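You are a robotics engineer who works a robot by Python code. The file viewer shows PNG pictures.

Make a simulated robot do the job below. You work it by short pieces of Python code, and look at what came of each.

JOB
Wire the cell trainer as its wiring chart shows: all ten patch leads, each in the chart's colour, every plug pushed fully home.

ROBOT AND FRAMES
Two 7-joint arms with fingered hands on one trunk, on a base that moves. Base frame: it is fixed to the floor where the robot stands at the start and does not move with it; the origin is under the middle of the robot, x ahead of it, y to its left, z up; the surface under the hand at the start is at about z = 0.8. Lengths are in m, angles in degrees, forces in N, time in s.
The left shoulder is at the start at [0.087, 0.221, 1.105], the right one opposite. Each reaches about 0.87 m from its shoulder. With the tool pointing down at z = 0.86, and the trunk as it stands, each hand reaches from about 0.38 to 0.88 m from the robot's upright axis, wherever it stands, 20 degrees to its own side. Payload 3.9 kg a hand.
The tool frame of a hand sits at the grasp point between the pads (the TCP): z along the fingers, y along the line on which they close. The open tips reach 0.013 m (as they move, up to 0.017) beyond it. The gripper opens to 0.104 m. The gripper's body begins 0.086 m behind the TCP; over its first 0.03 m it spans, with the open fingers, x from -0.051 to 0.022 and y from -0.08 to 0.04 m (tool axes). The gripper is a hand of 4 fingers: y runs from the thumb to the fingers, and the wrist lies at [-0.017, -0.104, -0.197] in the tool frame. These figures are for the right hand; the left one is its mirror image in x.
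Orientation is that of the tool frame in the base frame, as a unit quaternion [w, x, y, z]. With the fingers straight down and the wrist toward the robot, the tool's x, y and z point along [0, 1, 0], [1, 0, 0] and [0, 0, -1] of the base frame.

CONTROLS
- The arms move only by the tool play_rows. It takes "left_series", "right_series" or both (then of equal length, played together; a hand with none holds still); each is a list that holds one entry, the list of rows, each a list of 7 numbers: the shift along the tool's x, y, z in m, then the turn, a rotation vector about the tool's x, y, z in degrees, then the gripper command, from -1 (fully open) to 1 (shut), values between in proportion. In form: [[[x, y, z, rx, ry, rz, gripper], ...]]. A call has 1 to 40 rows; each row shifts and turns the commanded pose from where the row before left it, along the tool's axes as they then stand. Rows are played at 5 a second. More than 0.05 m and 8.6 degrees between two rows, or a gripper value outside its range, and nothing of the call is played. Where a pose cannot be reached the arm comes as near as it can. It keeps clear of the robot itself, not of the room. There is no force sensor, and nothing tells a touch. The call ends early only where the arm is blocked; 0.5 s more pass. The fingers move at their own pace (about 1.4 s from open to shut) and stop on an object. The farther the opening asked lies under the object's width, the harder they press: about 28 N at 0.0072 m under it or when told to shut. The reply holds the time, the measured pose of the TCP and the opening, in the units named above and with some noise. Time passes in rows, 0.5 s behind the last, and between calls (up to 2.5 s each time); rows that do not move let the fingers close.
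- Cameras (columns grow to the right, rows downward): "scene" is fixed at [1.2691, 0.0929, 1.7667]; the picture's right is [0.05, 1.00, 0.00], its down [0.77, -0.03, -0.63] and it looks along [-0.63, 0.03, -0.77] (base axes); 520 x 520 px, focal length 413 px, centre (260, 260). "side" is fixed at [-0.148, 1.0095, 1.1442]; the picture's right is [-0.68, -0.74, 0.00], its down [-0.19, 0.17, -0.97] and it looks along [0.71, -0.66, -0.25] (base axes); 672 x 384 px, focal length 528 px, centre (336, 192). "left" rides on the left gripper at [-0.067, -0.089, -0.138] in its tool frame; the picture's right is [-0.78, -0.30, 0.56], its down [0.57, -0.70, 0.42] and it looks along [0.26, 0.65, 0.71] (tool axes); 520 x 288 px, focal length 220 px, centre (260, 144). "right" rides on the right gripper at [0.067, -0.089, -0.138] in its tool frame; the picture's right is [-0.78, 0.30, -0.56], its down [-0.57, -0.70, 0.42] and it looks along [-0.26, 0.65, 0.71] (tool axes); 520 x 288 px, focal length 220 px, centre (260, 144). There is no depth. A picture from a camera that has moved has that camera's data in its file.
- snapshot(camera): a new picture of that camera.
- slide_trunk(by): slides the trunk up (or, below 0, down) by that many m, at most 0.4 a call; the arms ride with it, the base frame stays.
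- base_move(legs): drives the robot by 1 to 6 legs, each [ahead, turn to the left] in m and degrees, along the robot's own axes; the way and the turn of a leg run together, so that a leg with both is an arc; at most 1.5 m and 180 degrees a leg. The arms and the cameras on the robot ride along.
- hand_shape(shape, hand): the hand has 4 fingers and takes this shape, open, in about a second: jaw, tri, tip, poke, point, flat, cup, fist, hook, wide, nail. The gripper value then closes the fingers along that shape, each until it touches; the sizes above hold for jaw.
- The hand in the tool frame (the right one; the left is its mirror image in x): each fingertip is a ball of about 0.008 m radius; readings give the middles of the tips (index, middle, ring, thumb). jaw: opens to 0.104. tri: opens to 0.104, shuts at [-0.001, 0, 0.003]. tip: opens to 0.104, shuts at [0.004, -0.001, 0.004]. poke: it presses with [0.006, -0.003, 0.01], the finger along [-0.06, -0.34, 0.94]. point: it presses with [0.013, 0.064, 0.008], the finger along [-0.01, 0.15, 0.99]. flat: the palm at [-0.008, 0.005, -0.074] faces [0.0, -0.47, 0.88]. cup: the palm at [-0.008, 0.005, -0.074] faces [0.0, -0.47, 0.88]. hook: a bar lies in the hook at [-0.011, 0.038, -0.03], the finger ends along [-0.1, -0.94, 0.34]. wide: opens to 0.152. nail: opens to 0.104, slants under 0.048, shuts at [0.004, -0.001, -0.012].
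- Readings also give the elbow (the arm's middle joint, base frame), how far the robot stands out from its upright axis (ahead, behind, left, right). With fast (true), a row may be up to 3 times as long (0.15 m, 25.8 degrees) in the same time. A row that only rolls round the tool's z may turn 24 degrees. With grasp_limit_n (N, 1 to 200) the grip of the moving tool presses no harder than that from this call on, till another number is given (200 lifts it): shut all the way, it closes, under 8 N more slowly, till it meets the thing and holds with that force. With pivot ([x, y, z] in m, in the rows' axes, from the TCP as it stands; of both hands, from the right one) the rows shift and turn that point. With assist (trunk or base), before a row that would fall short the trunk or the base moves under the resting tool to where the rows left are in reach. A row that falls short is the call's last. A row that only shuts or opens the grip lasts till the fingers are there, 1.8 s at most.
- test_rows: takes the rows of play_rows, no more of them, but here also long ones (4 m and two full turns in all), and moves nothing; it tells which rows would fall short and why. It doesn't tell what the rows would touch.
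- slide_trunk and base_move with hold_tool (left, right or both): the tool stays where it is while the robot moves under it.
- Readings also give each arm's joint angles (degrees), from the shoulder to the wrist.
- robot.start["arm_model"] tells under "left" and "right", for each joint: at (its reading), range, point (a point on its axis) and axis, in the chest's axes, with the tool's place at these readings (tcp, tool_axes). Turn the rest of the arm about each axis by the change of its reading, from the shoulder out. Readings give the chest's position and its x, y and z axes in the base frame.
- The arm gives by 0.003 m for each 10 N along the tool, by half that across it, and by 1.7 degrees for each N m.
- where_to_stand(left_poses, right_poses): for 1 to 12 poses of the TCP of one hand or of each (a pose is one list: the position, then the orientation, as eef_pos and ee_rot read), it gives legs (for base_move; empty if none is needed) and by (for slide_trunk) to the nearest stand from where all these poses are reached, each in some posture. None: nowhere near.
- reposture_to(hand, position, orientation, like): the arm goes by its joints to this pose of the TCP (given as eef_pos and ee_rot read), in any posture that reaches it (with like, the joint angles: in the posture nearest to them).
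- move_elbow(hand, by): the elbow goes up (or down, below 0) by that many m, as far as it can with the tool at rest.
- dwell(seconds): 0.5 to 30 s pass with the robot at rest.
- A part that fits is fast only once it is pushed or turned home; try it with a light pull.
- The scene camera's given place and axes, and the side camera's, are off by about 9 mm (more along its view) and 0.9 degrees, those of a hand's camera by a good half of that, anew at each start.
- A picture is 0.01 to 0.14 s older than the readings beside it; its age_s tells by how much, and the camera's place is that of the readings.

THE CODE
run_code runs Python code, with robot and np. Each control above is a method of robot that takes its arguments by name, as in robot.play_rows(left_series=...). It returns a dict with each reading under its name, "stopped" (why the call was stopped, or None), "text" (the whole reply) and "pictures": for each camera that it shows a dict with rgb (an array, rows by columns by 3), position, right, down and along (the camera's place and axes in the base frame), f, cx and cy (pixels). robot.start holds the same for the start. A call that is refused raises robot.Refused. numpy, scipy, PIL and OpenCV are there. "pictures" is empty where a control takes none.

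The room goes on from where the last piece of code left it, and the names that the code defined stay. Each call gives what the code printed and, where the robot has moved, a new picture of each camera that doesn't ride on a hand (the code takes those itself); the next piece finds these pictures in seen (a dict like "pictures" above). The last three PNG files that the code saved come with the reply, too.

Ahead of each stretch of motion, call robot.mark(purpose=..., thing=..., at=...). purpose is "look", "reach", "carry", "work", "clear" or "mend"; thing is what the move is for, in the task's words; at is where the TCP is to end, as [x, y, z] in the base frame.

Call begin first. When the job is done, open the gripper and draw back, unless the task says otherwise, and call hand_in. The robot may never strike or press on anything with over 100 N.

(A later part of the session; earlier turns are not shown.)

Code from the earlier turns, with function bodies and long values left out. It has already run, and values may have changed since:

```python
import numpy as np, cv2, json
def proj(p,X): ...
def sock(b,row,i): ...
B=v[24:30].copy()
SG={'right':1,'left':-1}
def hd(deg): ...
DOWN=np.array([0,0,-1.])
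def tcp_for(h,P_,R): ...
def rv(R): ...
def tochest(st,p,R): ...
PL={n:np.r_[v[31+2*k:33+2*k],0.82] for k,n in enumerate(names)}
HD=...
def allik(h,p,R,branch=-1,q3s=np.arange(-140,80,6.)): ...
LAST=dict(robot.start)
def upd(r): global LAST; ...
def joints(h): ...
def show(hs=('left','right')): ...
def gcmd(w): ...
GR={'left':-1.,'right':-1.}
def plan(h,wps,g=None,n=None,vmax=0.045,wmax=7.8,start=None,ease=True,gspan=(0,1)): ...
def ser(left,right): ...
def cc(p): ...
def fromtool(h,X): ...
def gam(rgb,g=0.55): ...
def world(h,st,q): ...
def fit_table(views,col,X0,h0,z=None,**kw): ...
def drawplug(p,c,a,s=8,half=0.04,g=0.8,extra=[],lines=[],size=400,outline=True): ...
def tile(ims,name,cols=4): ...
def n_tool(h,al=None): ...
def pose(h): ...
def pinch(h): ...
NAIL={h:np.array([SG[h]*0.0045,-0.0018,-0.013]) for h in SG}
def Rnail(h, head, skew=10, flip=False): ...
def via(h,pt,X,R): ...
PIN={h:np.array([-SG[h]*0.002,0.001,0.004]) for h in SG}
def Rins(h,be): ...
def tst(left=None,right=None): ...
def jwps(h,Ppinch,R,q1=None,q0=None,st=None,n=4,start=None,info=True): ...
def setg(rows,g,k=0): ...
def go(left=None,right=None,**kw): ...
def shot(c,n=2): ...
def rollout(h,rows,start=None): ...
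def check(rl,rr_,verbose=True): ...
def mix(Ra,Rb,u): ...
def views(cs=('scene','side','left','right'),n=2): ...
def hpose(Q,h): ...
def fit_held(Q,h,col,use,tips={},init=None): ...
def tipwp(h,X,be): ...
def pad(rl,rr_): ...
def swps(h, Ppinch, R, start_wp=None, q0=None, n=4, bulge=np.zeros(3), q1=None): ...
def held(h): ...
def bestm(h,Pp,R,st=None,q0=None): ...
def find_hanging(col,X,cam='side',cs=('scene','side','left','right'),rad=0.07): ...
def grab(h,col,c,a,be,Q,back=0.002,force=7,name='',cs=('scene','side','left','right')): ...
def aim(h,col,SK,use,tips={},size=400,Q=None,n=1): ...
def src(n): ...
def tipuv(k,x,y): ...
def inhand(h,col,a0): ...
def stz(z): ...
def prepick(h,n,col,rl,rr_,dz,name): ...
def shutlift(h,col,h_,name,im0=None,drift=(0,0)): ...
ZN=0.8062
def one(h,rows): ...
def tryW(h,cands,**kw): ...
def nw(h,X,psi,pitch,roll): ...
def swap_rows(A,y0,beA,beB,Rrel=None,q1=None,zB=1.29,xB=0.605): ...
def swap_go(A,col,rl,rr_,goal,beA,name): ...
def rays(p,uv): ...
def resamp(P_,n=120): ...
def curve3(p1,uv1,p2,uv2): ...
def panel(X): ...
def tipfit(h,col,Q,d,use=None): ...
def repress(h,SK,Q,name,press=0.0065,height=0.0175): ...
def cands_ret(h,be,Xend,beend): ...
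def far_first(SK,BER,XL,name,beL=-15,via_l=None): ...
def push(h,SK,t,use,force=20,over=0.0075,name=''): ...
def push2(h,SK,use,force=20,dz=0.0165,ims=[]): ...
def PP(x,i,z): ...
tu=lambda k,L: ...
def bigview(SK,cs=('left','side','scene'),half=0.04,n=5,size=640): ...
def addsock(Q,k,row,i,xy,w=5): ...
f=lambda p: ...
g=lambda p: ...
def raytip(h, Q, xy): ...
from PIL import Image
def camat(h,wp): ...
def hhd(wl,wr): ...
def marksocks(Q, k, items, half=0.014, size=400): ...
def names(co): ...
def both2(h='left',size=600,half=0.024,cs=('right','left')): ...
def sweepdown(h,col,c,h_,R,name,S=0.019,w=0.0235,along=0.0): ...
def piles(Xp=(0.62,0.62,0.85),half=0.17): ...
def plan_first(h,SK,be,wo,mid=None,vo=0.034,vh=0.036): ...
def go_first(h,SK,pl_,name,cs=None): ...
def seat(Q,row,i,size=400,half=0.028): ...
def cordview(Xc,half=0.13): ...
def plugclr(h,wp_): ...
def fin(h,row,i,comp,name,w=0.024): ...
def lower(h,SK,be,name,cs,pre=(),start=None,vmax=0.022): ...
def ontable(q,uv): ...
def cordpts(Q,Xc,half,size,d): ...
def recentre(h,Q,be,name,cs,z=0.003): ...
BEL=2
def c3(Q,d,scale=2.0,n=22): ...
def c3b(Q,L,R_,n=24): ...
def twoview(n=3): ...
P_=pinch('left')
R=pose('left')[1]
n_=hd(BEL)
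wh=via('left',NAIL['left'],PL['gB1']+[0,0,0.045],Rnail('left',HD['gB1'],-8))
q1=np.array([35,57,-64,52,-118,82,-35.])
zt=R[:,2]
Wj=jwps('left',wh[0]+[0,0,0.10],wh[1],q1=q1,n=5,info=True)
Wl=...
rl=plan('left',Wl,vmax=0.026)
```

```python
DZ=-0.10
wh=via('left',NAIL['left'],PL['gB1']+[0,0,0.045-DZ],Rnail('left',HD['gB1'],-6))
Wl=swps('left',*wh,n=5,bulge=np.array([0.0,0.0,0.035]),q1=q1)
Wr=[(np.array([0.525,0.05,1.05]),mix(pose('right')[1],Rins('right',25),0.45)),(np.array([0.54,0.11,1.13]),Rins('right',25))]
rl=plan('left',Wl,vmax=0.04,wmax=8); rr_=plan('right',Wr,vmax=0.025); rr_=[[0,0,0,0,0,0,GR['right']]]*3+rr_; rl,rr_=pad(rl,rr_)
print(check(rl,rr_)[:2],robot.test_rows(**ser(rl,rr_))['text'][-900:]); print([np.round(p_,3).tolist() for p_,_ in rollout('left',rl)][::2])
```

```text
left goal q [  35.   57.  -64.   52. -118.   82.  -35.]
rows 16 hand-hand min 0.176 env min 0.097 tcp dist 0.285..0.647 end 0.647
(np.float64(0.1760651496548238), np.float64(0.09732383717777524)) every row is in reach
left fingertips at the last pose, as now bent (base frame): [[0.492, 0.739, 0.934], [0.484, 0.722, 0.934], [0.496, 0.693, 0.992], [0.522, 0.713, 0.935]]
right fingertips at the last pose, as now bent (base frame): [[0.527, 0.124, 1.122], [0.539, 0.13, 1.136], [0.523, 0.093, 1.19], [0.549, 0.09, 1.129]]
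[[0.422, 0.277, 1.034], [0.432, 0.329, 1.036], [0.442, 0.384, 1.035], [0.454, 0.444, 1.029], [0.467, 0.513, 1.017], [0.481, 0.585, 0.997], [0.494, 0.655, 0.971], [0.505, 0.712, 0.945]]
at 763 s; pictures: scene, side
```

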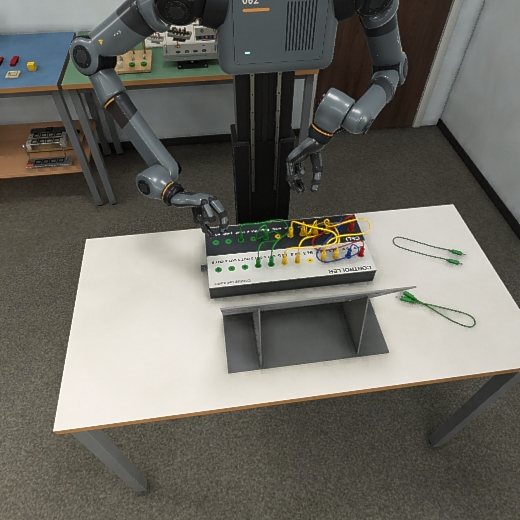

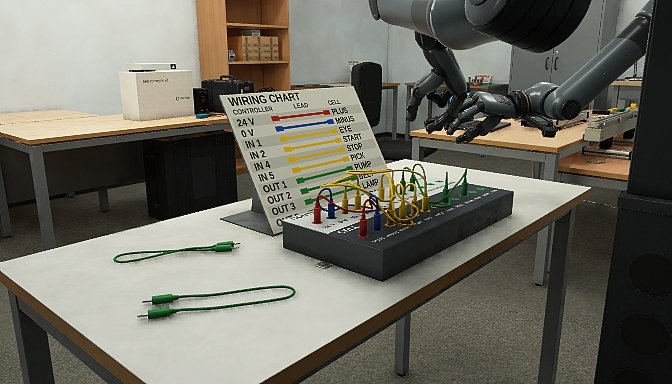

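```python
st_=rollout('left',rl)[-1]; off=np.array([0,0,0.10])
ext=plan('left',[via('left',NAIL['left'],PL['gB1']+off-[0,0,0.001],wh[1])],start=st_,n=3); st2=rollout('left',ext,st_)[-1]
ext2=plan('left',[nw('left',np.array([0.50,0.70,0.885])+off,130,1,-15),nw('left',np.array([0.50,0.66,0.97])+off,100,3,-38)],start=st2,vmax=0.03,wmax=8)
print(len(rl+ext+ext2),tst(rl+ext+ext2,None))
if tst(rl+ext,None)=='ok':
    c,h_=prepick('left','gB1','g',rl,rr_,DZ,'third green lead')
    q=cc(shot('left',3)); c_2,h_2=fit_table([q],'g',PL['gB2'],HD['gB2']); print(c_2,h_2,'lateral',(c_2-c)@hd(h_+90),'along',(c_2-c)@hd(h_))
```

```text
29 ok
t 769.1 stand [0.1458 0.1719 5.5778 1.3432]
left pinch [0.5024 0.7247 0.8366] a [ 0.367  0.643 -0.673] n [-0.336 -0.583 -0.74 ] w 0.0277 q [  21.   58.  -34.   61. -134.   97.  -36.]
right pinch [0.5416 0.1094 1.0311] a [-0.001 -0.004 -1.   ] n [ 0.906  0.422 -0.002] w 0.0245 q [ 17.  90. -68. 142.   1.  -5. -15.]
[0.5128 0.7237 0.807 ] 64.89748209363188 was [0.5108 0.7269 0.807 ] 66.26994755596128
[0.4759 0.7465 0.807 ] 66.04224702011933 lateral 0.043165608916586495 along 0.0050393811959134754
at 769 s; pictures: scene, side, a.png
```

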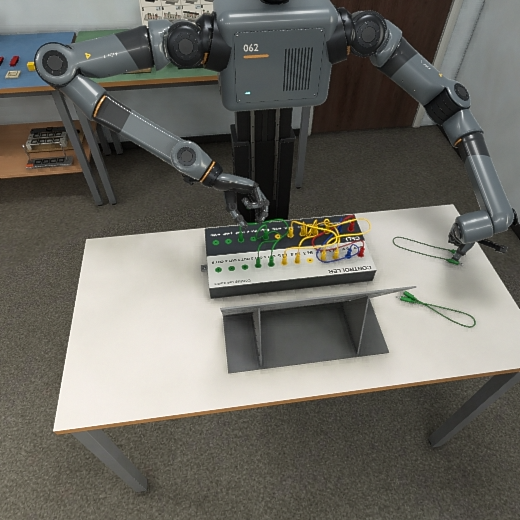

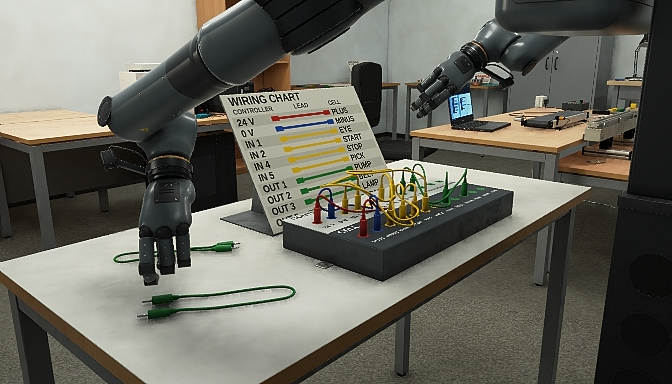

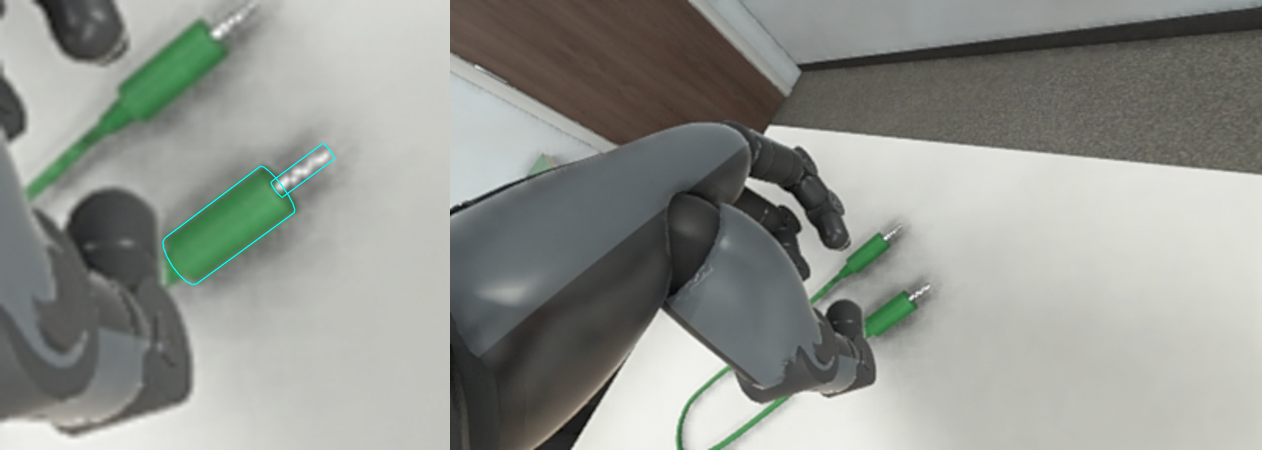

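```python
def sweepdown(h,col,c,h_,R,name,S=0.019,w=0.0235,along=0.0):
    u=R[:,1]*[1,1,0]; u/=np.linalg.norm(u); G=c+hd(h_)*along; G[2]=ZN
    pts=[(0,0.022),(0.2,0.0125),(0.42,0.009),(0.63,0.0055),(0.84,0.0015),(1,0)]
    W=[via(h,NAIL[h],G+u*S*a_+[0,0,b_],R) for a_,b_ in pts]
    rows=plan(h,W[:1],n=3,ease=False); st_=rollout(h,rows)[-1]
    for w_ in W[1:]:
        rows+=plan(h,[w_],n=1,start=st_,ease=False); st_=rollout(h,rows)[-1]
    setg(rows,gcmd(w)); robot.mark(purpose='reach',thing=name,at=st_[0].tolist())
    r=go(**{h:rows}); q=cc(shot(h,3)); ft=fromtool(h,r[h+'_fingertips'])
    c2,h2=fit_table([q],col,c+u*(S-0.005*np.sign(S)),h_-SG[h]*3*np.sign(S),z=(ft[0,2]+ft[3,2])/2,wd=0.15); e=pose(h)[1].T@(c2+hd(h2)*along-fromtool(h,NAIL[h]))
    print('w',r[h+'_width'],np.array(r[h+'_fingertips'])[[0,3]].tolist(),'tip z',ft[[0,3],2],'nail z',fromtool(h,NAIL[h])[2].round(4),'err tool',(e*1000).round(1),'head',round(h2,1),'give',np.degrees(rv(R.T@pose(h)[1])).round(2))
    im=drawplug(q,c2,hd(h2),half=0.05,size=450,g=0.55,extra=ft); tile([im,np.array(Image.fromarray(gam(q['rgb'],0.7)).resize((812,450)))],'a.png'); return c2,h2,e,im
Rp=Rnail('left',h_,skew=3)
c2,h2,e,im0=sweepdown('left','g',c,h_,Rp,'third green lead',S=-0.015,along=-0.002); show()
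```

```text
w 0.0251 [[-0.0088, 0.0189, -0.0126], [-0.0007, -0.0195, -0.0143]] tip z [0.8078 0.8092] nail z 0.808 err tool [-1.   5.9 -0.4] head 62.9 give [-0.45 -0.16 -0.14]
t 771.2 stand [0.1454 0.1702 5.6011 1.3425]
left pinch [0.5196 0.7102 0.791 ] a [ 0.274  0.693 -0.667] n [-0.255 -0.616 -0.745] w 0.0251 q [  28.   47.  -36.   42. -137.   94.  -34.]
right pinch [0.5406 0.1089 1.0303] a [-0.001 -0.001 -1.   ] n [ 0.907  0.422 -0.002] w 0.0245 q [ 17.  90. -68. 142.   1.  -5. -15.]
at 771 s; pictures: scene, side, a.png
```

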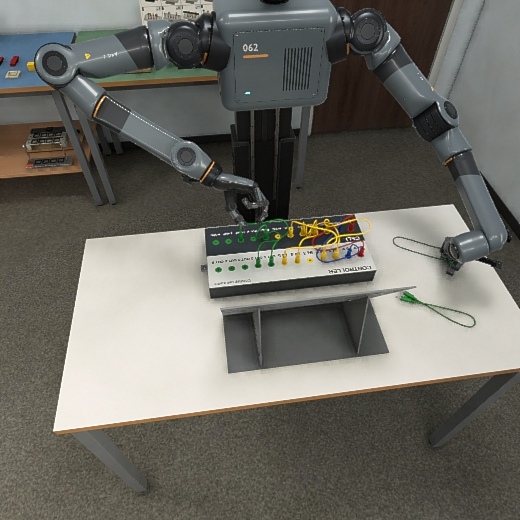

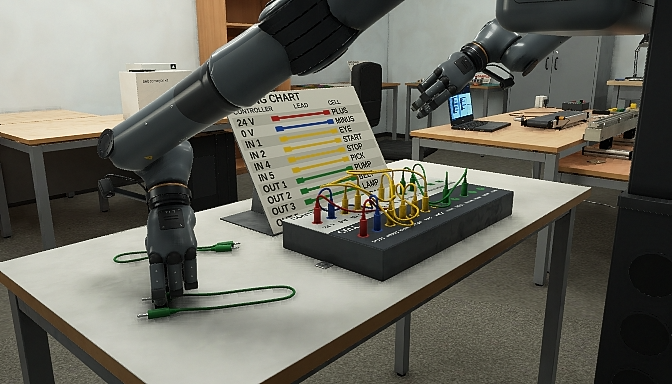

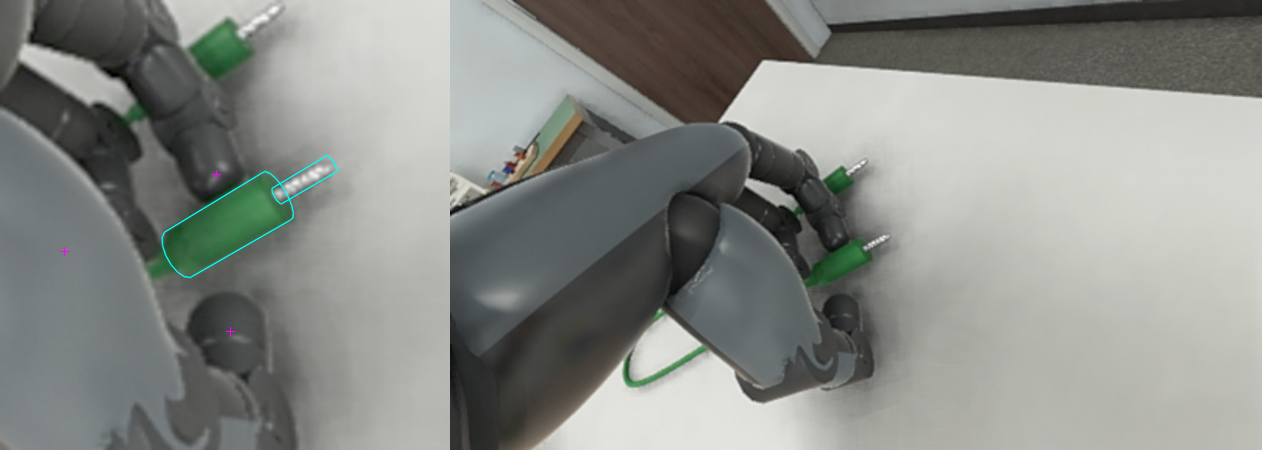

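```python
ok=shutlift('left','g',h2,'third green lead',im0); print(ok); show()
```

```text
left w 0.0121 tips apart 0.0258
[[-0.0078, 0.0091, -0.0128], [-0.0013, -0.0158, -0.014]] z [0.807 0.808]
plug in tool [ -6.6  -4.9 -13.1] [-0.96 -0.27 -0.04]
left w 0.0065 tips apart 0.0237
left w 0.0065 tips apart 0.0237
True
t 774.3 stand [0.1463 0.1721 5.5721 1.3436]
left pinch [0.5179 0.7096 0.8143] a [ 0.276  0.689 -0.67 ] n [-0.256 -0.619 -0.742] w 0.0065 q [  26.   51.  -36.   49. -134.   97.  -32.]
right pinch [0.5421 0.1085 1.0308] a [-0.001 -0.003 -1.   ] n [ 0.907  0.422 -0.002] w 0.0245 q [ 17.  90. -68. 142.   1.  -5. -15.]
at 774 s; pictures: scene, side, a.png
```

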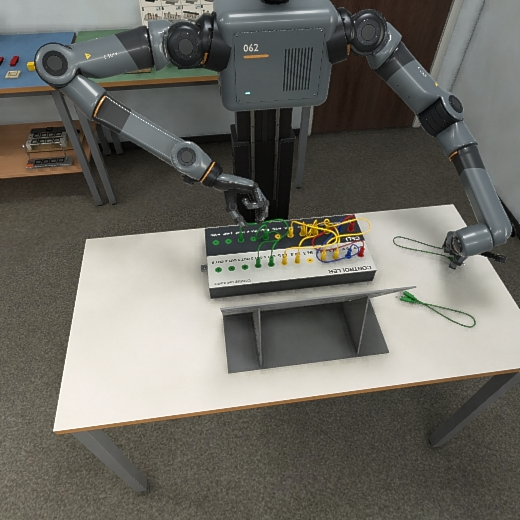

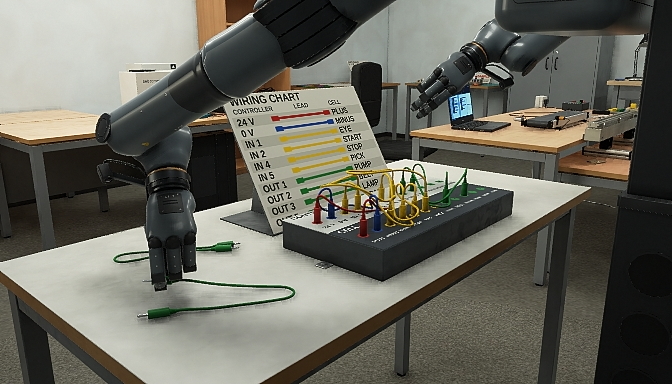

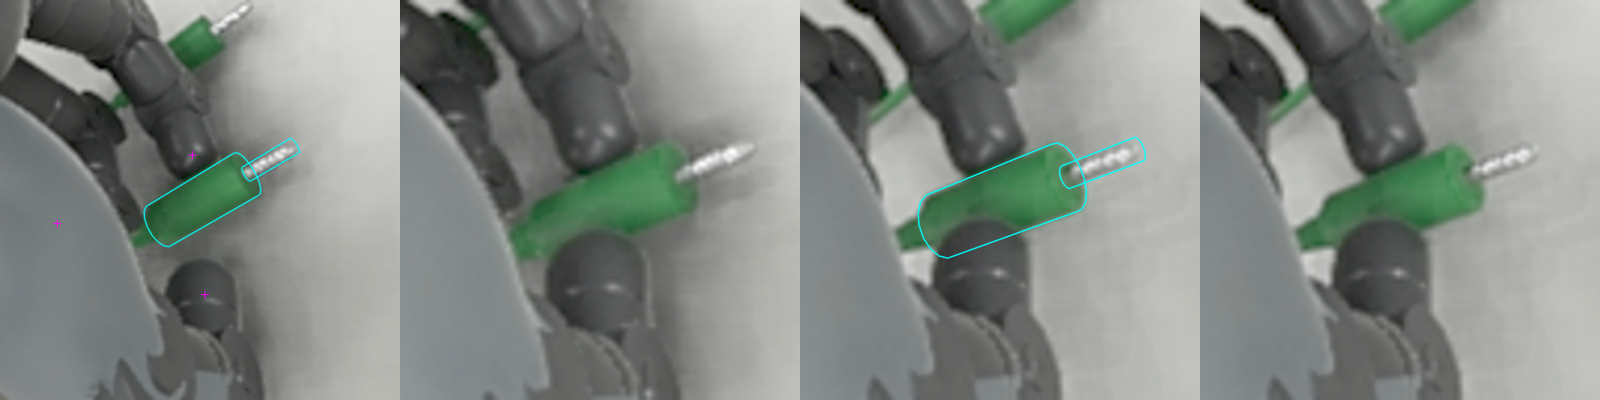

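```python
def marg(h,w_,z,br=1):
    qs,m=allik(h,*tochest(stz(z),tcp_for(h,*w_),w_[1]),br,q3s=np.arange(-120,40,6.))
    if not len(qs): return None
    mm=np.minimum(m,qs[:,3]-15); i_=np.argmax(mm); return (int(mm[i_]),qs[i_].round().astype(int).tolist())
for X_,ps,pi,ro,z_ in [([0.51,0.69,0.885],140,1,-15,1.343),([0.51,0.66,0.97],115,3,-38,1.343),([0.53,0.66,0.97],100,3,-38,1.343),([0.56,0.65,1.16],75,8,-55,1.443),([0.56,0.65,1.16],55,8,-55,1.443),([0.59,0.62,1.27],35,10,-62,1.443),([0.59,0.62,1.27],15,10,-62,1.443),([0.61,0.53,1.36],-5,10,-62,1.443)]:
    print(X_,ps,marg('left',nw('left',X_,ps,pi,ro),z_),marg('left',nw('left',X_,ps,pi,ro),z_,-1))
```

```text
[0.51, 0.69, 0.885] 140 (39, [63, 71, -108, 83, -110, 75, -4]) (20, [5, -3, 18, 84, -44, -95, 122])
[0.51, 0.66, 0.97] 115 (16, [76, 81, -120, 117, -147, 83, 18]) (30, [-22, 14, -6, 114, -40, -79, 131])
[0.53, 0.66, 0.97] 100 (4, [-19, -16, 30, 126, 160, 52, -109]) (29, [-24, 9, 0, 115, -37, -63, 115])
[0.56, 0.65, 1.16] 75 (17, [-23, -5, 36, 122, -146, 37, -145]) (22, [-37, 42, 0, 122, -31, -35, 139])
[0.56, 0.65, 1.16] 55 (23, [-43, 61, 18, 110, -124, 6, -111]) (34, [-29, 111, -30, 110, -68, -40, -127])
[0.59, 0.62, 1.27] 35 (15, [-14, 131, -36, 128, 103, 46, 66]) (26, [45, 120, -84, 110, -119, -31, -80])
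[0.59, 0.62, 1.27] 15 (32, [49, 115, -96, 112, 46, 44, 98]) (33, [-20, 52, 30, 111, 114, -54, 9])
[0.61, 0.53, 1.36] -5 (34, [78, 112, -108, 109, 17, 49, 125]) (32, [-5, 62, 24, 111, 124, -63, 14])
at 774 s; pictures: none, as the robot has not moved
```

```python
q0=joints('left'); print(q0.round())
for qT in (np.array([31,92,-63,84,6,65,125.]),np.array([40,85,-70,85,-15,60,140.])):
    print()
    for u in np.linspace(0,1,9):
        q_=q0+(qT-q0)*u; p_,R_,_=world('left',stz(1.343),q_); pin=-R_[:,0]
        print(round(u,2),p_.round(3),'pin el %.0f az %.0f'%(np.degrees(np.arcsin(pin[2])),np.degrees(np.arctan2(pin[1],pin[0]))),'z',R_[:,2].round(2),'y',R_[:,1].round(2))
```

```text
[  26.   51.  -36.   49. -134.   97.  -32.]

0.0 [0.521 0.712 0.819] pin el 0 az 68 z [-0.  0. -1.] y [-0.93  0.37  0.  ]
0.12 [0.546 0.689 0.841] pin el 2 az 88 z [ 0.17  0.02 -0.99] y [-0.99  0.05 -0.17]
0.25 [0.563 0.663 0.87 ] pin el -2 az 109 z [ 0.24  0.05 -0.97] y [-0.91 -0.32 -0.25]
0.38 [0.573 0.635 0.905] pin el -6 az 132 z [ 0.23  0.06 -0.97] y [-0.71 -0.67 -0.21]
0.5 [0.577 0.605 0.945] pin el -7 az 156 z [ 0.13  0.01 -0.99] y [-0.4  -0.91 -0.07]
0.62 [0.581 0.577 0.992] pin el 0 az 179 z [-0.   -0.13 -0.99] y [-0.01 -0.99  0.13]
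0.75 [0.588 0.555 1.045] pin el 15 az -160 z [-0.14 -0.35 -0.93] y [ 0.39 -0.88  0.28]
0.88 [0.601 0.545 1.104] pin el 36 az -143 z [-0.2  -0.63 -0.75] y [ 0.74 -0.6   0.31]
1.0 [0.621 0.553 1.164] pin el 60 az -124 z [-0.15 -0.87 -0.46] y [ 0.95 -0.26  0.18]

0.0 [0.521 0.712 0.819] pin el 0 az 68 z [-0.  0. -1.] y [-0.93  0.37  0.  ]
0.12 [0.555 0.689 0.84 ] pin el 4 az 87 z [ 0.18  0.07 -0.98] y [-0.98  0.07 -0.17]
0.25 [0.577 0.662 0.865] pin el 3 az 108 z [ 0.26  0.14 -0.96] y [-0.91 -0.28 -0.29]
0.38 [0.587 0.631 0.893] pin el -1 az 131 z [ 0.23  0.18 -0.96] y [-0.72 -0.63 -0.29]
0.5 [0.59  0.596 0.923] pin el -2 az 154 z [ 0.11  0.17 -0.98] y [-0.42 -0.88 -0.2 ]
0.62 [0.589 0.56  0.959] pin el 4 az 178 z [-0.07  0.06 -1.  ] y [-0.04 -1.   -0.06]
0.75 [0.589 0.525 1.   ] pin el 17 az -160 z [-0.25 -0.15 -0.96] y [ 0.36 -0.93  0.05]
0.88 [0.596 0.496 1.048] pin el 35 az -138 z [-0.38 -0.44 -0.81] y [ 0.7  -0.71  0.06]
1.0 [0.614 0.482 1.098] pin el 56 az -107 z [-0.38 -0.74 -0.55] y [ 0.91 -0.41 -0.08]
at 774 s; pictures: none, as the robot has not moved
```

```python
for X_,ps,pi,ro,z_ in [([0.50,0.68,0.885],170,0,-15,1.343),([0.48,0.65,0.95],185,0,-30,1.343),([0.46,0.63,0.98],190,3,-38,1.343),([0.46,0.63,0.98],210,3,-38,1.343),([0.44,0.62,0.98],210,-10,-38,1.343),
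   ([0.44,0.61,1.08],240,0,-45,1.343),([0.44,0.61,1.08],240,-15,-45,1.343),([0.45,0.59,1.16],270,0,-50,1.343),([0.45,0.59,1.16],270,-15,-50,1.343),([0.48,0.57,1.22],300,0,-55,1.343),([0.52,0.55,1.27],325,10,-60,1.343),
   ([0.44,0.61,1.17],240,0,-50,1.443),([0.45,0.59,1.22],270,0,-55,1.443),([0.48,0.57,1.27],300,0,-58,1.443),([0.54,0.53,1.33],320,10,-60,1.443)]:
    print(X_,ps,pi,ro,z_,marg('left',nw('left',X_,ps,pi,ro),z_))
```

```text
[0.5, 0.68, 0.885] 170 0 -15 1.343 (35, [62, 67, -108, 71, -89, 79, 7])
[0.48, 0.65, 0.95] 185 0 -30 1.343 (27, [76, 68, -120, 82, -83, 86, 34])
[0.46, 0.63, 0.98] 190 3 -38 1.343 (21, [78, 67, -120, 85, -82, 94, 45])
[0.46, 0.63, 0.98] 210 3 -38 1.343 (19, [75, 67, -120, 75, -68, 95, 49])
[0.44, 0.62, 0.98] 210 -10 -38 1.343 (27, [74, 76, -114, 90, -79, 87, 64])
[0.44, 0.61, 1.08] 240 0 -45 1.343 (11, [82, 80, -120, 81, -53, 103, 72])
[0.44, 0.61, 1.08] 240 -15 -45 1.343 (19, [86, 84, -120, 90, -61, 96, 84])
[0.45, 0.59, 1.16] 270 0 -50 1.343 (8, [86, 90, -120, 82, -34, 106, 93])
[0.45, 0.59, 1.16] 270 -15 -50 1.343 (12, [91, 91, -120, 86, -44, 102, 105])
[0.48, 0.57, 1.22] 300 0 -55 1.343 (15, [89, 100, -120, 86, -17, 99, 116])
[0.52, 0.55, 1.27] 325 10 -60 1.343 (31, [55, 109, -84, 96, 2, 84, 125])
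[0.44, 0.61, 1.17] 240 0 -50 1.443 (9, [79, 76, -120, 78, -53, 105, 73])
[0.45, 0.59, 1.22] 270 0 -55 1.443 (8, [79, 83, -120, 76, -33, 106, 92])
[0.48, 0.57, 1.27] 300 0 -58 1.443 (17, [81, 94, -120, 82, -14, 97, 111])
[0.54, 0.53, 1.33] 320 10 -60 1.443 (31, [75, 100, -108, 92, 1, 84, 119])
at 774 s; pictures: none, as the robot has not moved
```

```python
spec=[([0.50,0.68,0.885],172,0,-15),([0.46,0.63,0.95],200,-8,-30),([0.435,0.60,1.0],235,-20,-36),([0.445,0.575,1.05],270,-20,-40),([0.485,0.56,1.10],300,-8,-48),([0.54,0.555,1.16],330,5,-58)]
W=[nw('left',*s_) for s_ in spec]; print([marg('left',w_,1.343) for w_ in W])
rows=plan('left',W,vmax=0.024,wmax=8); s_=tst(rows,None); print(len(rows),s_,check(rows,[])[:2])
```

```text
[(35, [62, 67, -108, 70, -87, 80, 8]), (32, [72, 74, -114, 87, -81, 82, 49]), (32, [76, 83, -114, 94, -71, 81, 83]), (32, [77, 89, -114, 91, -51, 82, 103]), (31, [74, 93, -114, 85, -24, 83, 111]), (40, [61, 101, -102, 91, 3, 74, 117])]
rows 27 hand-hand min 0.311 env min 0.010 tcp dist 0.454..0.632 end 0.456
27 ok (np.float64(0.31072934402695784), np.float64(0.009898647932022015))
at 774 s; pictures: scene, side
```

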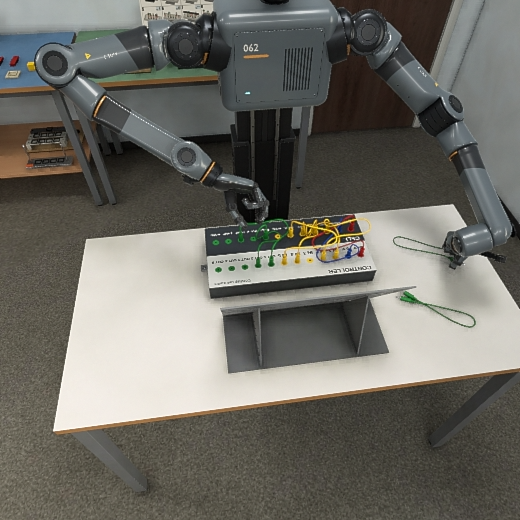

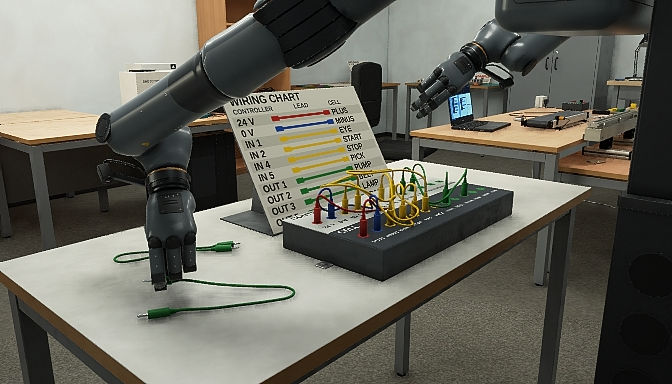

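```python
robot.mark(purpose='carry',thing='third green lead',at=(tcp_for('left',*W[-1])+[0,0,0.1]).tolist())
r=go(rows,None); ok=held('left'); show()
if ok: upd(robot.slide_trunk(by=0.10)); held('left'); show()
ims=inhand('left','g',pose('left')[1]@np.array([-0.96,-0.27,0])); tile(ims,'a.png')
```

```text
left w 0.0065 tips apart 0.0237
t 780.3 stand [0.1455 0.1722 5.5778 1.3437]
left pinch [0.5396 0.5444 1.1456] a [-0.499 -0.823  0.271] n [-0.059 -0.28  -0.958] w 0.0065 q [  0.  79. -17.  82. -29.  81. 140.]
right pinch [0.5421 0.1088 1.0305] a [-0.001 -0.003 -1.   ] n [ 0.907  0.422 -0.002] w 0.0245 q [ 17.  90. -68. 142.   1.  -5. -15.]
left w 0.0069 tips apart 0.0241
t 783.2 stand [0.1469 0.171  5.5778 1.4406]
left pinch [0.5397 0.5441 1.2463] a [-0.499 -0.823  0.271] n [-0.057 -0.281 -0.958] w 0.0069 q [  0.  79. -16.  82. -29.  81. 140.]
right pinch [0.5423 0.1089 1.1297] a [-0.002 -0.003 -1.   ] n [ 0.906  0.424 -0.003] w 0.0245 q [ 18.  90. -68. 142.  -0.  -4. -13.]
plug in tool [-4.8 -1.5 -7.9] [-0.93 -0.31 -0.18]
left w 0.0069 tips apart 0.0241
at 787 s; pictures: scene, side, a.png
```

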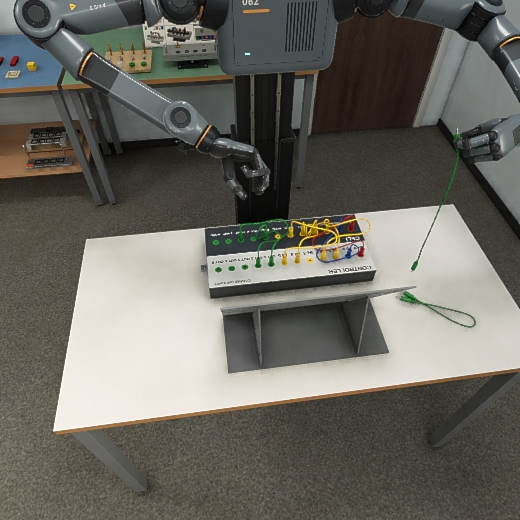

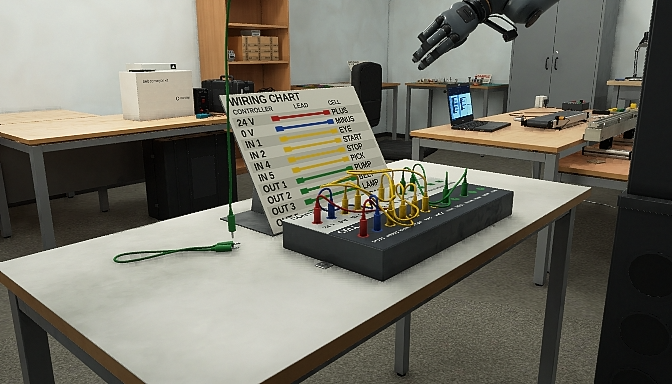

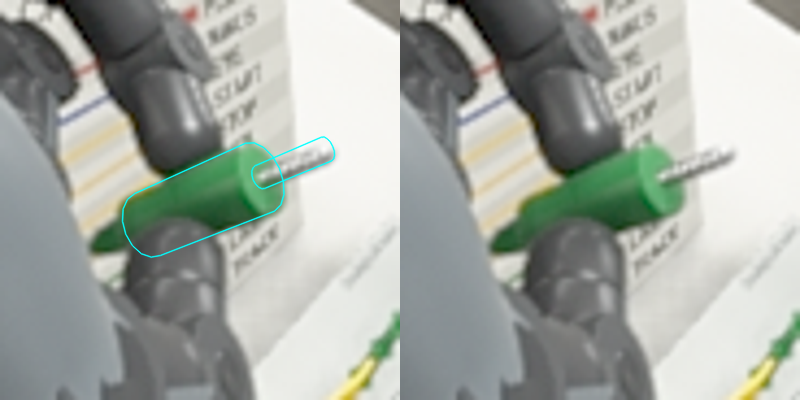

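```python
XH=np.array([0.65,0.185,1.46])
cands=[[nw('left',[0.575,0.51,1.36],p1,10,-62),nw('left',[0.62,0.37,1.435],p2,10,-62),nw('left',XH,p3,10,-62)] for p1,p2,p3 in ((-32,-38,-46),(-33,-42,-53))]
W,rows=tryW('left',cands,vmax=0.028,wmax=6); print(len(rows),check(rows,[])[:2])
robot.mark(purpose='carry',thing='third green lead',at=tcp_for('left',*W[-1]).tolist())
r=go(rows,None); held('left'); show()
Q,c,a,ims=find_hanging('g',XH+[0.02,0,-0.385],cs=('scene','side','right')); tile(ims,'a.png')
```

```text
rows 19 hand-hand min 0.248 env min 0.249 tcp dist 0.344..0.458 end 0.344
19 (np.float64(0.24816672122137592), np.float64(0.24922692519950537))
left w 0.0058 tips apart 0.0237
t 791.5 stand [0.1477 0.1727 5.5778 1.4452]
left pinch [0.6453 0.1724 1.4455] a [-0.717 -0.61   0.337] n [-0.135 -0.353 -0.926] w 0.0058 q [ 70.  56. -63.  88. -24.  56. 168.]
right pinch [0.5422 0.1087 1.1298] a [-0.002 -0.003 -1.   ] n [ 0.906  0.424 -0.003] w 0.0245 q [ 17.  89. -68. 141.  -0.  -4. -14.]
settled after 4
score 2.58 [0.6865 0.1673 1.0713] [ 0.0116 -0.0679 -0.9976]
at 793 s; pictures: scene, side, a.png
```

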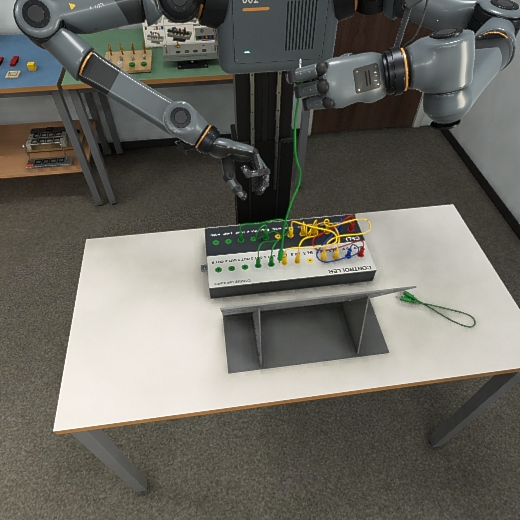

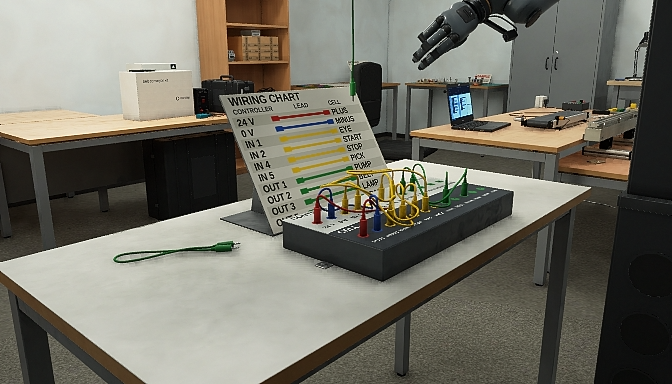

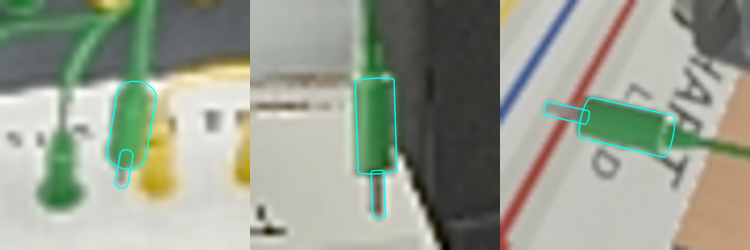

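```python
Q,ok=grab('right','g',c,a,33,Q,back=0.0025,name='hanging plug of the third green lead',cs=('scene','side','right')); print(ok); held('left'); show()
if ok: rl,rr_,goal,ok2=swap_rows('left',0.16,-15,30,xB=0.615); print(ok2)
```

```text
w 0.0342 err tool [-1.2  1.7 -0.8] n 0.2 a [-0.009 -0.042 -0.999]
0.0032 [[0.0062, 0.0035, 0.0031], [-0.0108, 0.0096, 0.0039], [0.0008, -0.0129, 0.0027]]
right c [-1.7 -1.1  6.5] alpha 70.6 ay -4.4 grip above base 16.7 tip [ 7.5 -3.2 32.6] a_w [ 0.453  0.139 -0.88 ]
True
left w 0.006 tips apart 0.0230
t 797.3 stand [0.147  0.1716 5.5778 1.4451]
left pinch [0.6455 0.1724 1.4453] a [-0.717 -0.61   0.337] n [-0.135 -0.353 -0.926] w 0.006 q [ 71.  56. -62.  88. -24.  56. 168.]
right pinch [0.6865 0.169  1.0733] a [ 0.013 -0.066 -0.998] n [ 0.838  0.546 -0.025] w 0.0032 q [  64.   64. -104.  107.   13.    8.  -11.]
left goal q [ 36.  45. -72.  87. -69.  12.  56.] via [[0.68, 0.17, 1.31], [0.69, 0.18, 1.19], [0.69, 0.19, 1.09]] clear [0.27 0.15 0.09]
rows 18 hand-hand min 0.079 env min 0.073 tcp dist 0.185..0.360 end 0.285
ok
True
at 801 s; pictures: scene, side, a.png
```

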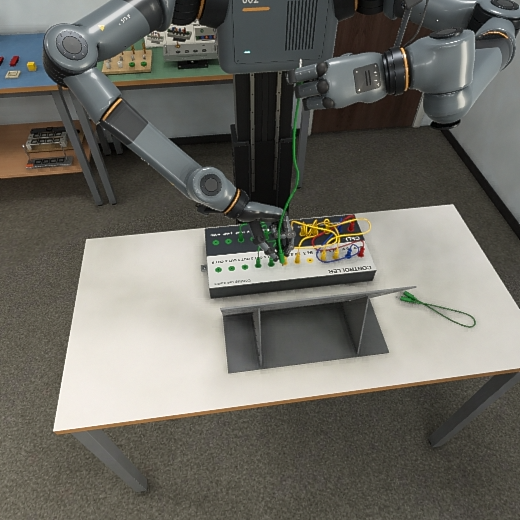

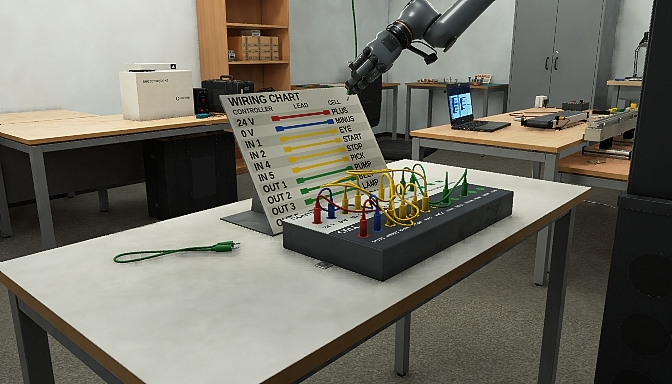

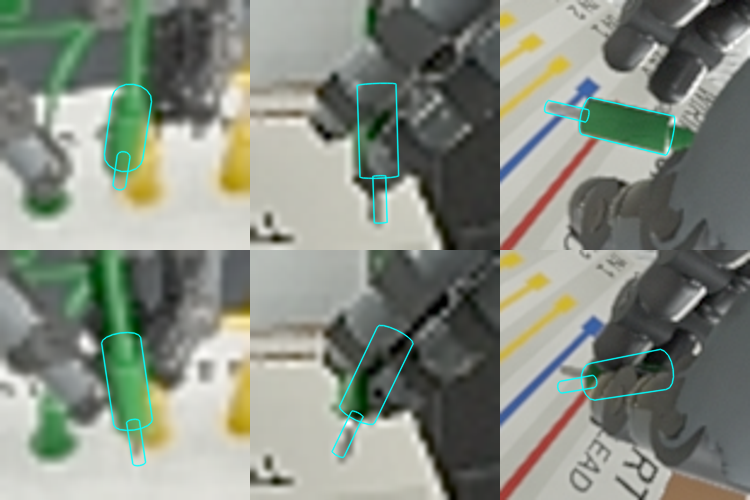

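```python
Q,c,a=swap_go('left','g',rl,rr_,goal,-15,'third green lead'); show(); print(np.array(LAST['right_fingertips']))
```

```text
left w 0.0051 tips apart 0.0228
t 806.1 stand [0.1466 0.1717 5.5778 1.4424]
left pinch [0.6692 0.1971 1.0148] a [ 0.    -0.005 -1.   ] n [ 0.965 -0.262  0.001] w 0.0051 q [ 34.  44. -68.  88. -76.  16.  60.]
right pinch [0.6156 0.1605 1.2896] a [-0.    -0.003 -1.   ] n [ 0.864  0.503 -0.002] w 0.003 q [ 116.   90. -135.  138.    6.    9.   16.]
rows 7 hand-hand min 0.137 env min 0.075 tcp dist 0.283..0.304 end 0.304
settled after 4
score 1.39 [0.6349 0.1978 0.9949] [ 0.022   0.0649 -0.9977]
t 810.2 stand [0.1459 0.1721 5.5778 1.4413]
left pinch [0.5543 0.219  0.9998] a [-0.    -0.001 -1.   ] n [ 0.966 -0.26  -0.   ] w 0.0954 q [ 28.  57. -75. 106. -95.   5.  77.]
right pinch [0.6157 0.1604 1.2896] a [-0.    -0.003 -1.   ] n [ 0.864  0.503 -0.002] w 0.0006 q [ 116.   90. -135.  138.    6.    8.   16.]
[[ 0.0074  0.0008  0.0038]
 [-0.0109  0.0092  0.0043]
 [-0.0301 -0.0051 -0.0638]
 [ 0.0008 -0.0129  0.0027]]
at 811 s; pictures: scene, side, a.png
```

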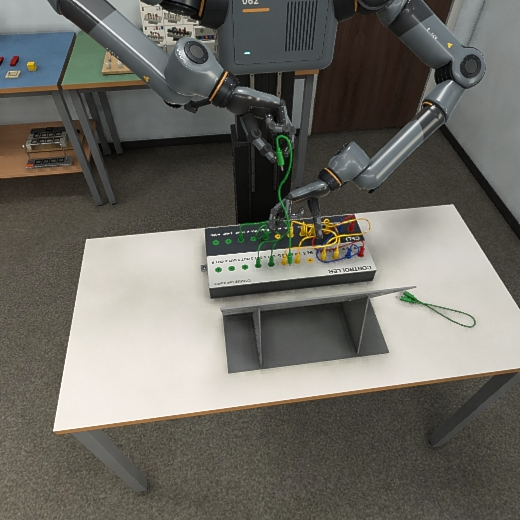

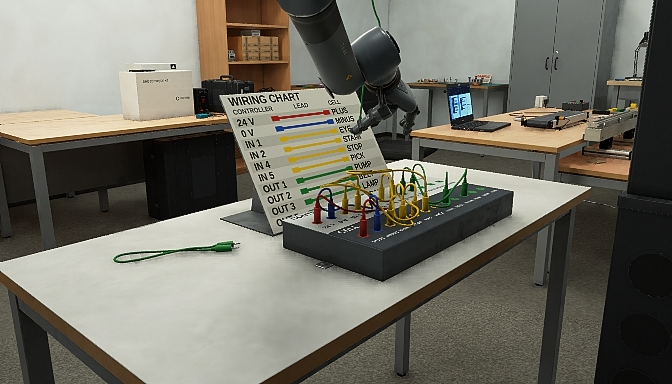

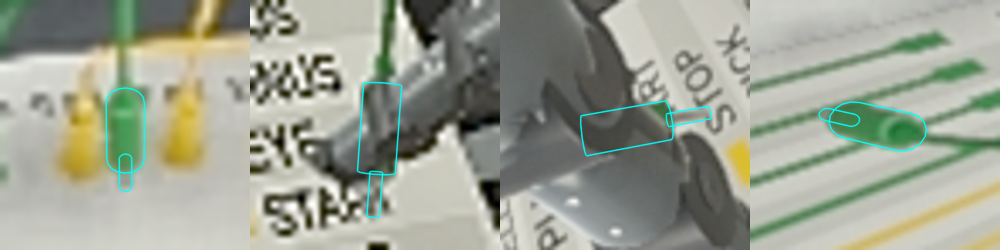

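```python
def grab2(h,*ar,bias=0.001,**kw):
    p0=PIN[h].copy(); PIN[h]=p0-n_tool(h)*bias
    try: return grab(h,*ar,**kw)
    finally: PIN[h]=p0
print(n_tool('left'),n_tool('right'))
Q,ok=grab2('left','g',c,a,-12,Q,back=0.0025,name='second plug of the third green lead'); print(ok); show(); print(np.array(LAST['right_fingertips']))
```

```text
[0.6691 0.     0.7431] [-0.6691  0.      0.7431]
w 0.0405 err tool [-0.6  0.6  1.7] n 0.9 a [ 0.008  0.058 -0.998]
0.0031 [[-0.0081, 0.0091, 0.0041], [0.0107, 0.0094, 0.0041], [0.0, -0.013, 0.003]]
left c [-1.  -1.2  6.9] alpha 50.0 ay 5.2 grip above base 17.3 tip [-18.8   1.3  28.1] a_w [ 0.142 -0.051 -0.989]
True
t 815.0 stand [0.146  0.172  5.5778 1.4414]
left pinch [0.6371 0.1967 0.9981] a [ 0.025  0.068 -0.997] n [ 0.978 -0.208  0.011] w 0.0031 q [  28.   44.  -62.   94. -112.   18.   90.]
right pinch [0.6157 0.1603 1.2895] a [-0.    -0.003 -1.   ] n [ 0.864  0.503 -0.002] w 0.0006 q [ 116.   90. -135.  138.    6.    8.   16.]
[[ 0.0067  0.0014  0.0033]
 [-0.0109  0.0092  0.0043]
 [-0.0301 -0.0051 -0.0638]
 [ 0.0008 -0.0129  0.0027]]
at 815 s; pictures: scene, side, a.png
```

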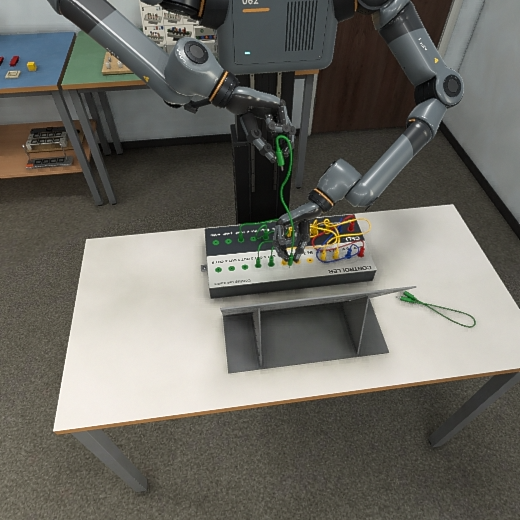

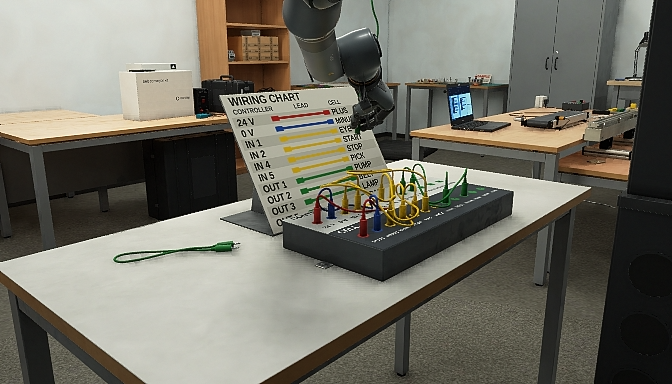

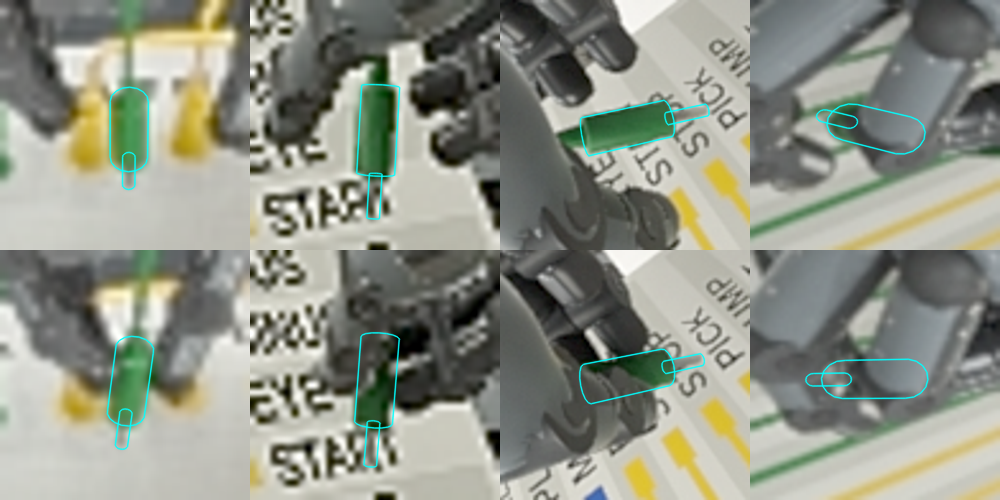

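```python
def handview(h,cs,half=0.028,size=560):
    Q=views(cs,n=3); tp,R=hpose(Q,h); Xc=tp+R@(PIN[h]+[SG[h]*0.005,0,0.012]); aim.box={}; ims=[]
    for k in Q:
        ims.append(drawplug(Q[k],Xc,DOWN,half=half,g=0.5,size=size,outline=False)); aim.box[k]=(drawplug.box,drawplug.s,size*(len(ims)-1))
    tile(ims,'a.png'); return Q
Q=handview('right',('right','scene'))
```

```text
at 815 s; pictures: a.png
```

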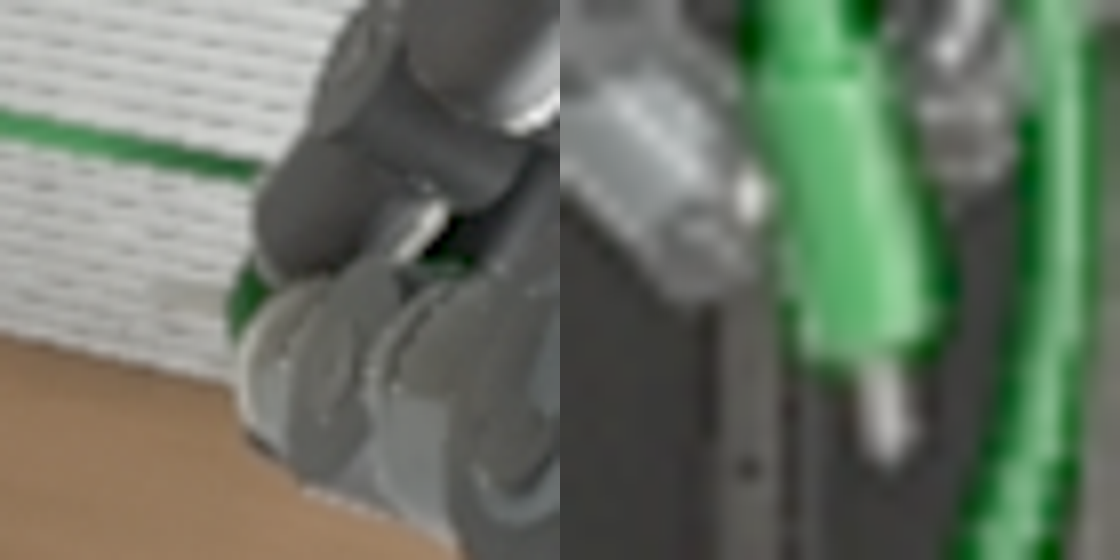

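```python
c,a=fit_held(Q,'right','g',['scene'],tips={'right':tipuv('right',158,294),'scene':tipuv('scene',890,462)},init=(np.array([-0.002,-0.001,0.007]),np.array([0.38,0.02,0.925])/np.linalg.norm([0.38,0.02,0.925])))
tile([drawplug(Q[k],c,a,half=0.03,g=0.5,size=450) for k in Q],'a.png')
SK=sock(B,0,11); BER=30; print(SK)
for be in (20,30,40):
    w_=tipwp('right',SK+[0,0,-0.014],be); print(be,plugclr('right',w_)[:1],bestm('right',*w_))
wo=[(np.array([0.58,0.23,1.02]),Rins('left',-15)),(np.array([0.49,0.19,1.03]),Rins('left',-15))]
pl_=plan_first('right',SK,BER,wo,mid=[[0.59,0.055,1.17],[0.565,0.01,1.02]],vo=0.025); print(pl_[3])
q=camat('left',wo[-1]); d=SK-q['position']; print(proj(q,SK).round(),np.degrees(np.arctan2(d[1],d[0])).round(),np.linalg.norm(d).round(2))
```

```text
right c [-1.7  0.4  6.6] alpha 67.9 ay 1.1 grip above base 16.6 tip [ 8.7  0.9 32.3] a_w [ 0.368  0.233 -0.9  ]
[0.5521 0.0097 0.8551]
20 [(0.046, 1, (0, 8))] ([54, 64, -120, 103, 54, 10, -43], 27)
30 [(0.052, 1, (0, 8))] ([52, 63, -120, 93, 13, 19, -10], 27)
40 [(0.054, 1, (1, 9))] ([53, 61, -120, 86, -2, 28, -1], 27)
rows 15 hand-hand min 0.069 env min 0.018 tcp dist 0.199..0.286 end 0.239
[0.29 0.28 0.27 0.26 0.25 0.23 0.22 0.21 0.2  0.2  0.2  0.21 0.22 0.23 0.24] ok
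True
[318. 131.] -59.0 0.42
at 815 s; pictures: scene, side, a.png
```

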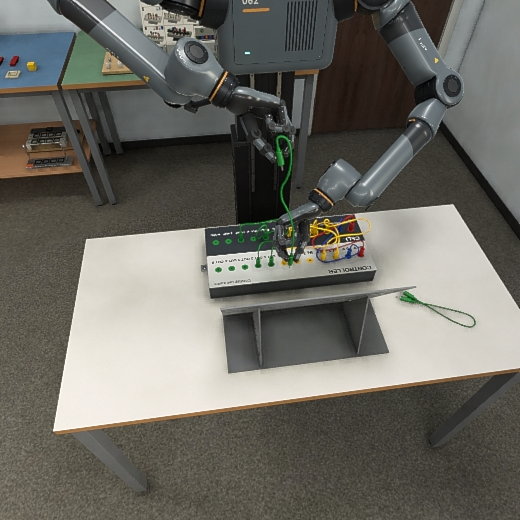

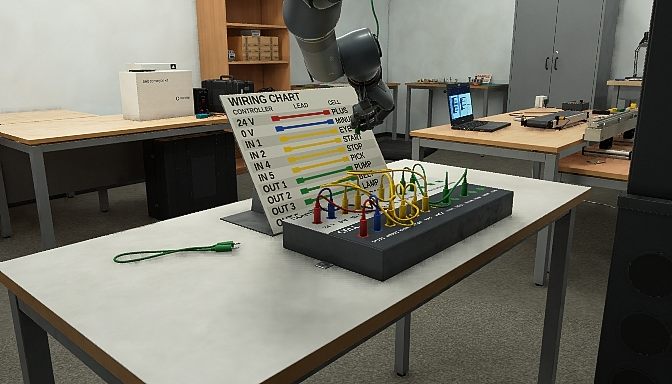

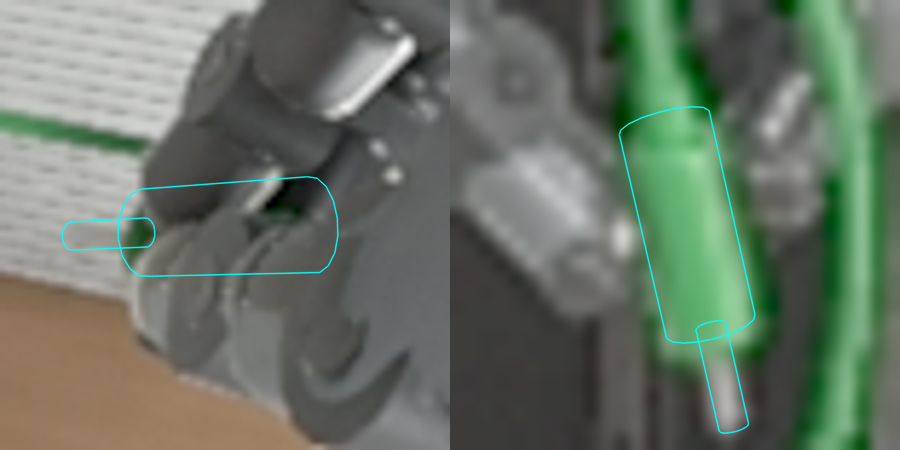

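```python
Q=go_first('right',SK,pl_,'green plug to OUT 5',cs=('right','left','side','scene')); print(np.array(LAST['right_fingertips']))
```

```text
t 818.4 stand [0.1461 0.172  5.5778 1.4409]
left pinch [0.4883 0.1921 1.0291] a [-0.003  0.001 -1.   ] n [ 0.966 -0.257 -0.004] w 0.0032 q [   5.   53.  -53.  120. -129.   22.   98.]
right pinch [0.5485 0.0077 0.8915] a [-0.37  -0.231 -0.9  ] n [ 0.781  0.448 -0.436] w 0.0006 q [  44.   68. -108.   93.  -11.   21.    9.]
[[ 0.0067  0.0014  0.0033]
 [-0.0109  0.0092  0.0043]
 [-0.0301 -0.0051 -0.0638]
 [ 0.0006 -0.0105  0.003 ]]
at 818 s; pictures: scene, side, a.png
```

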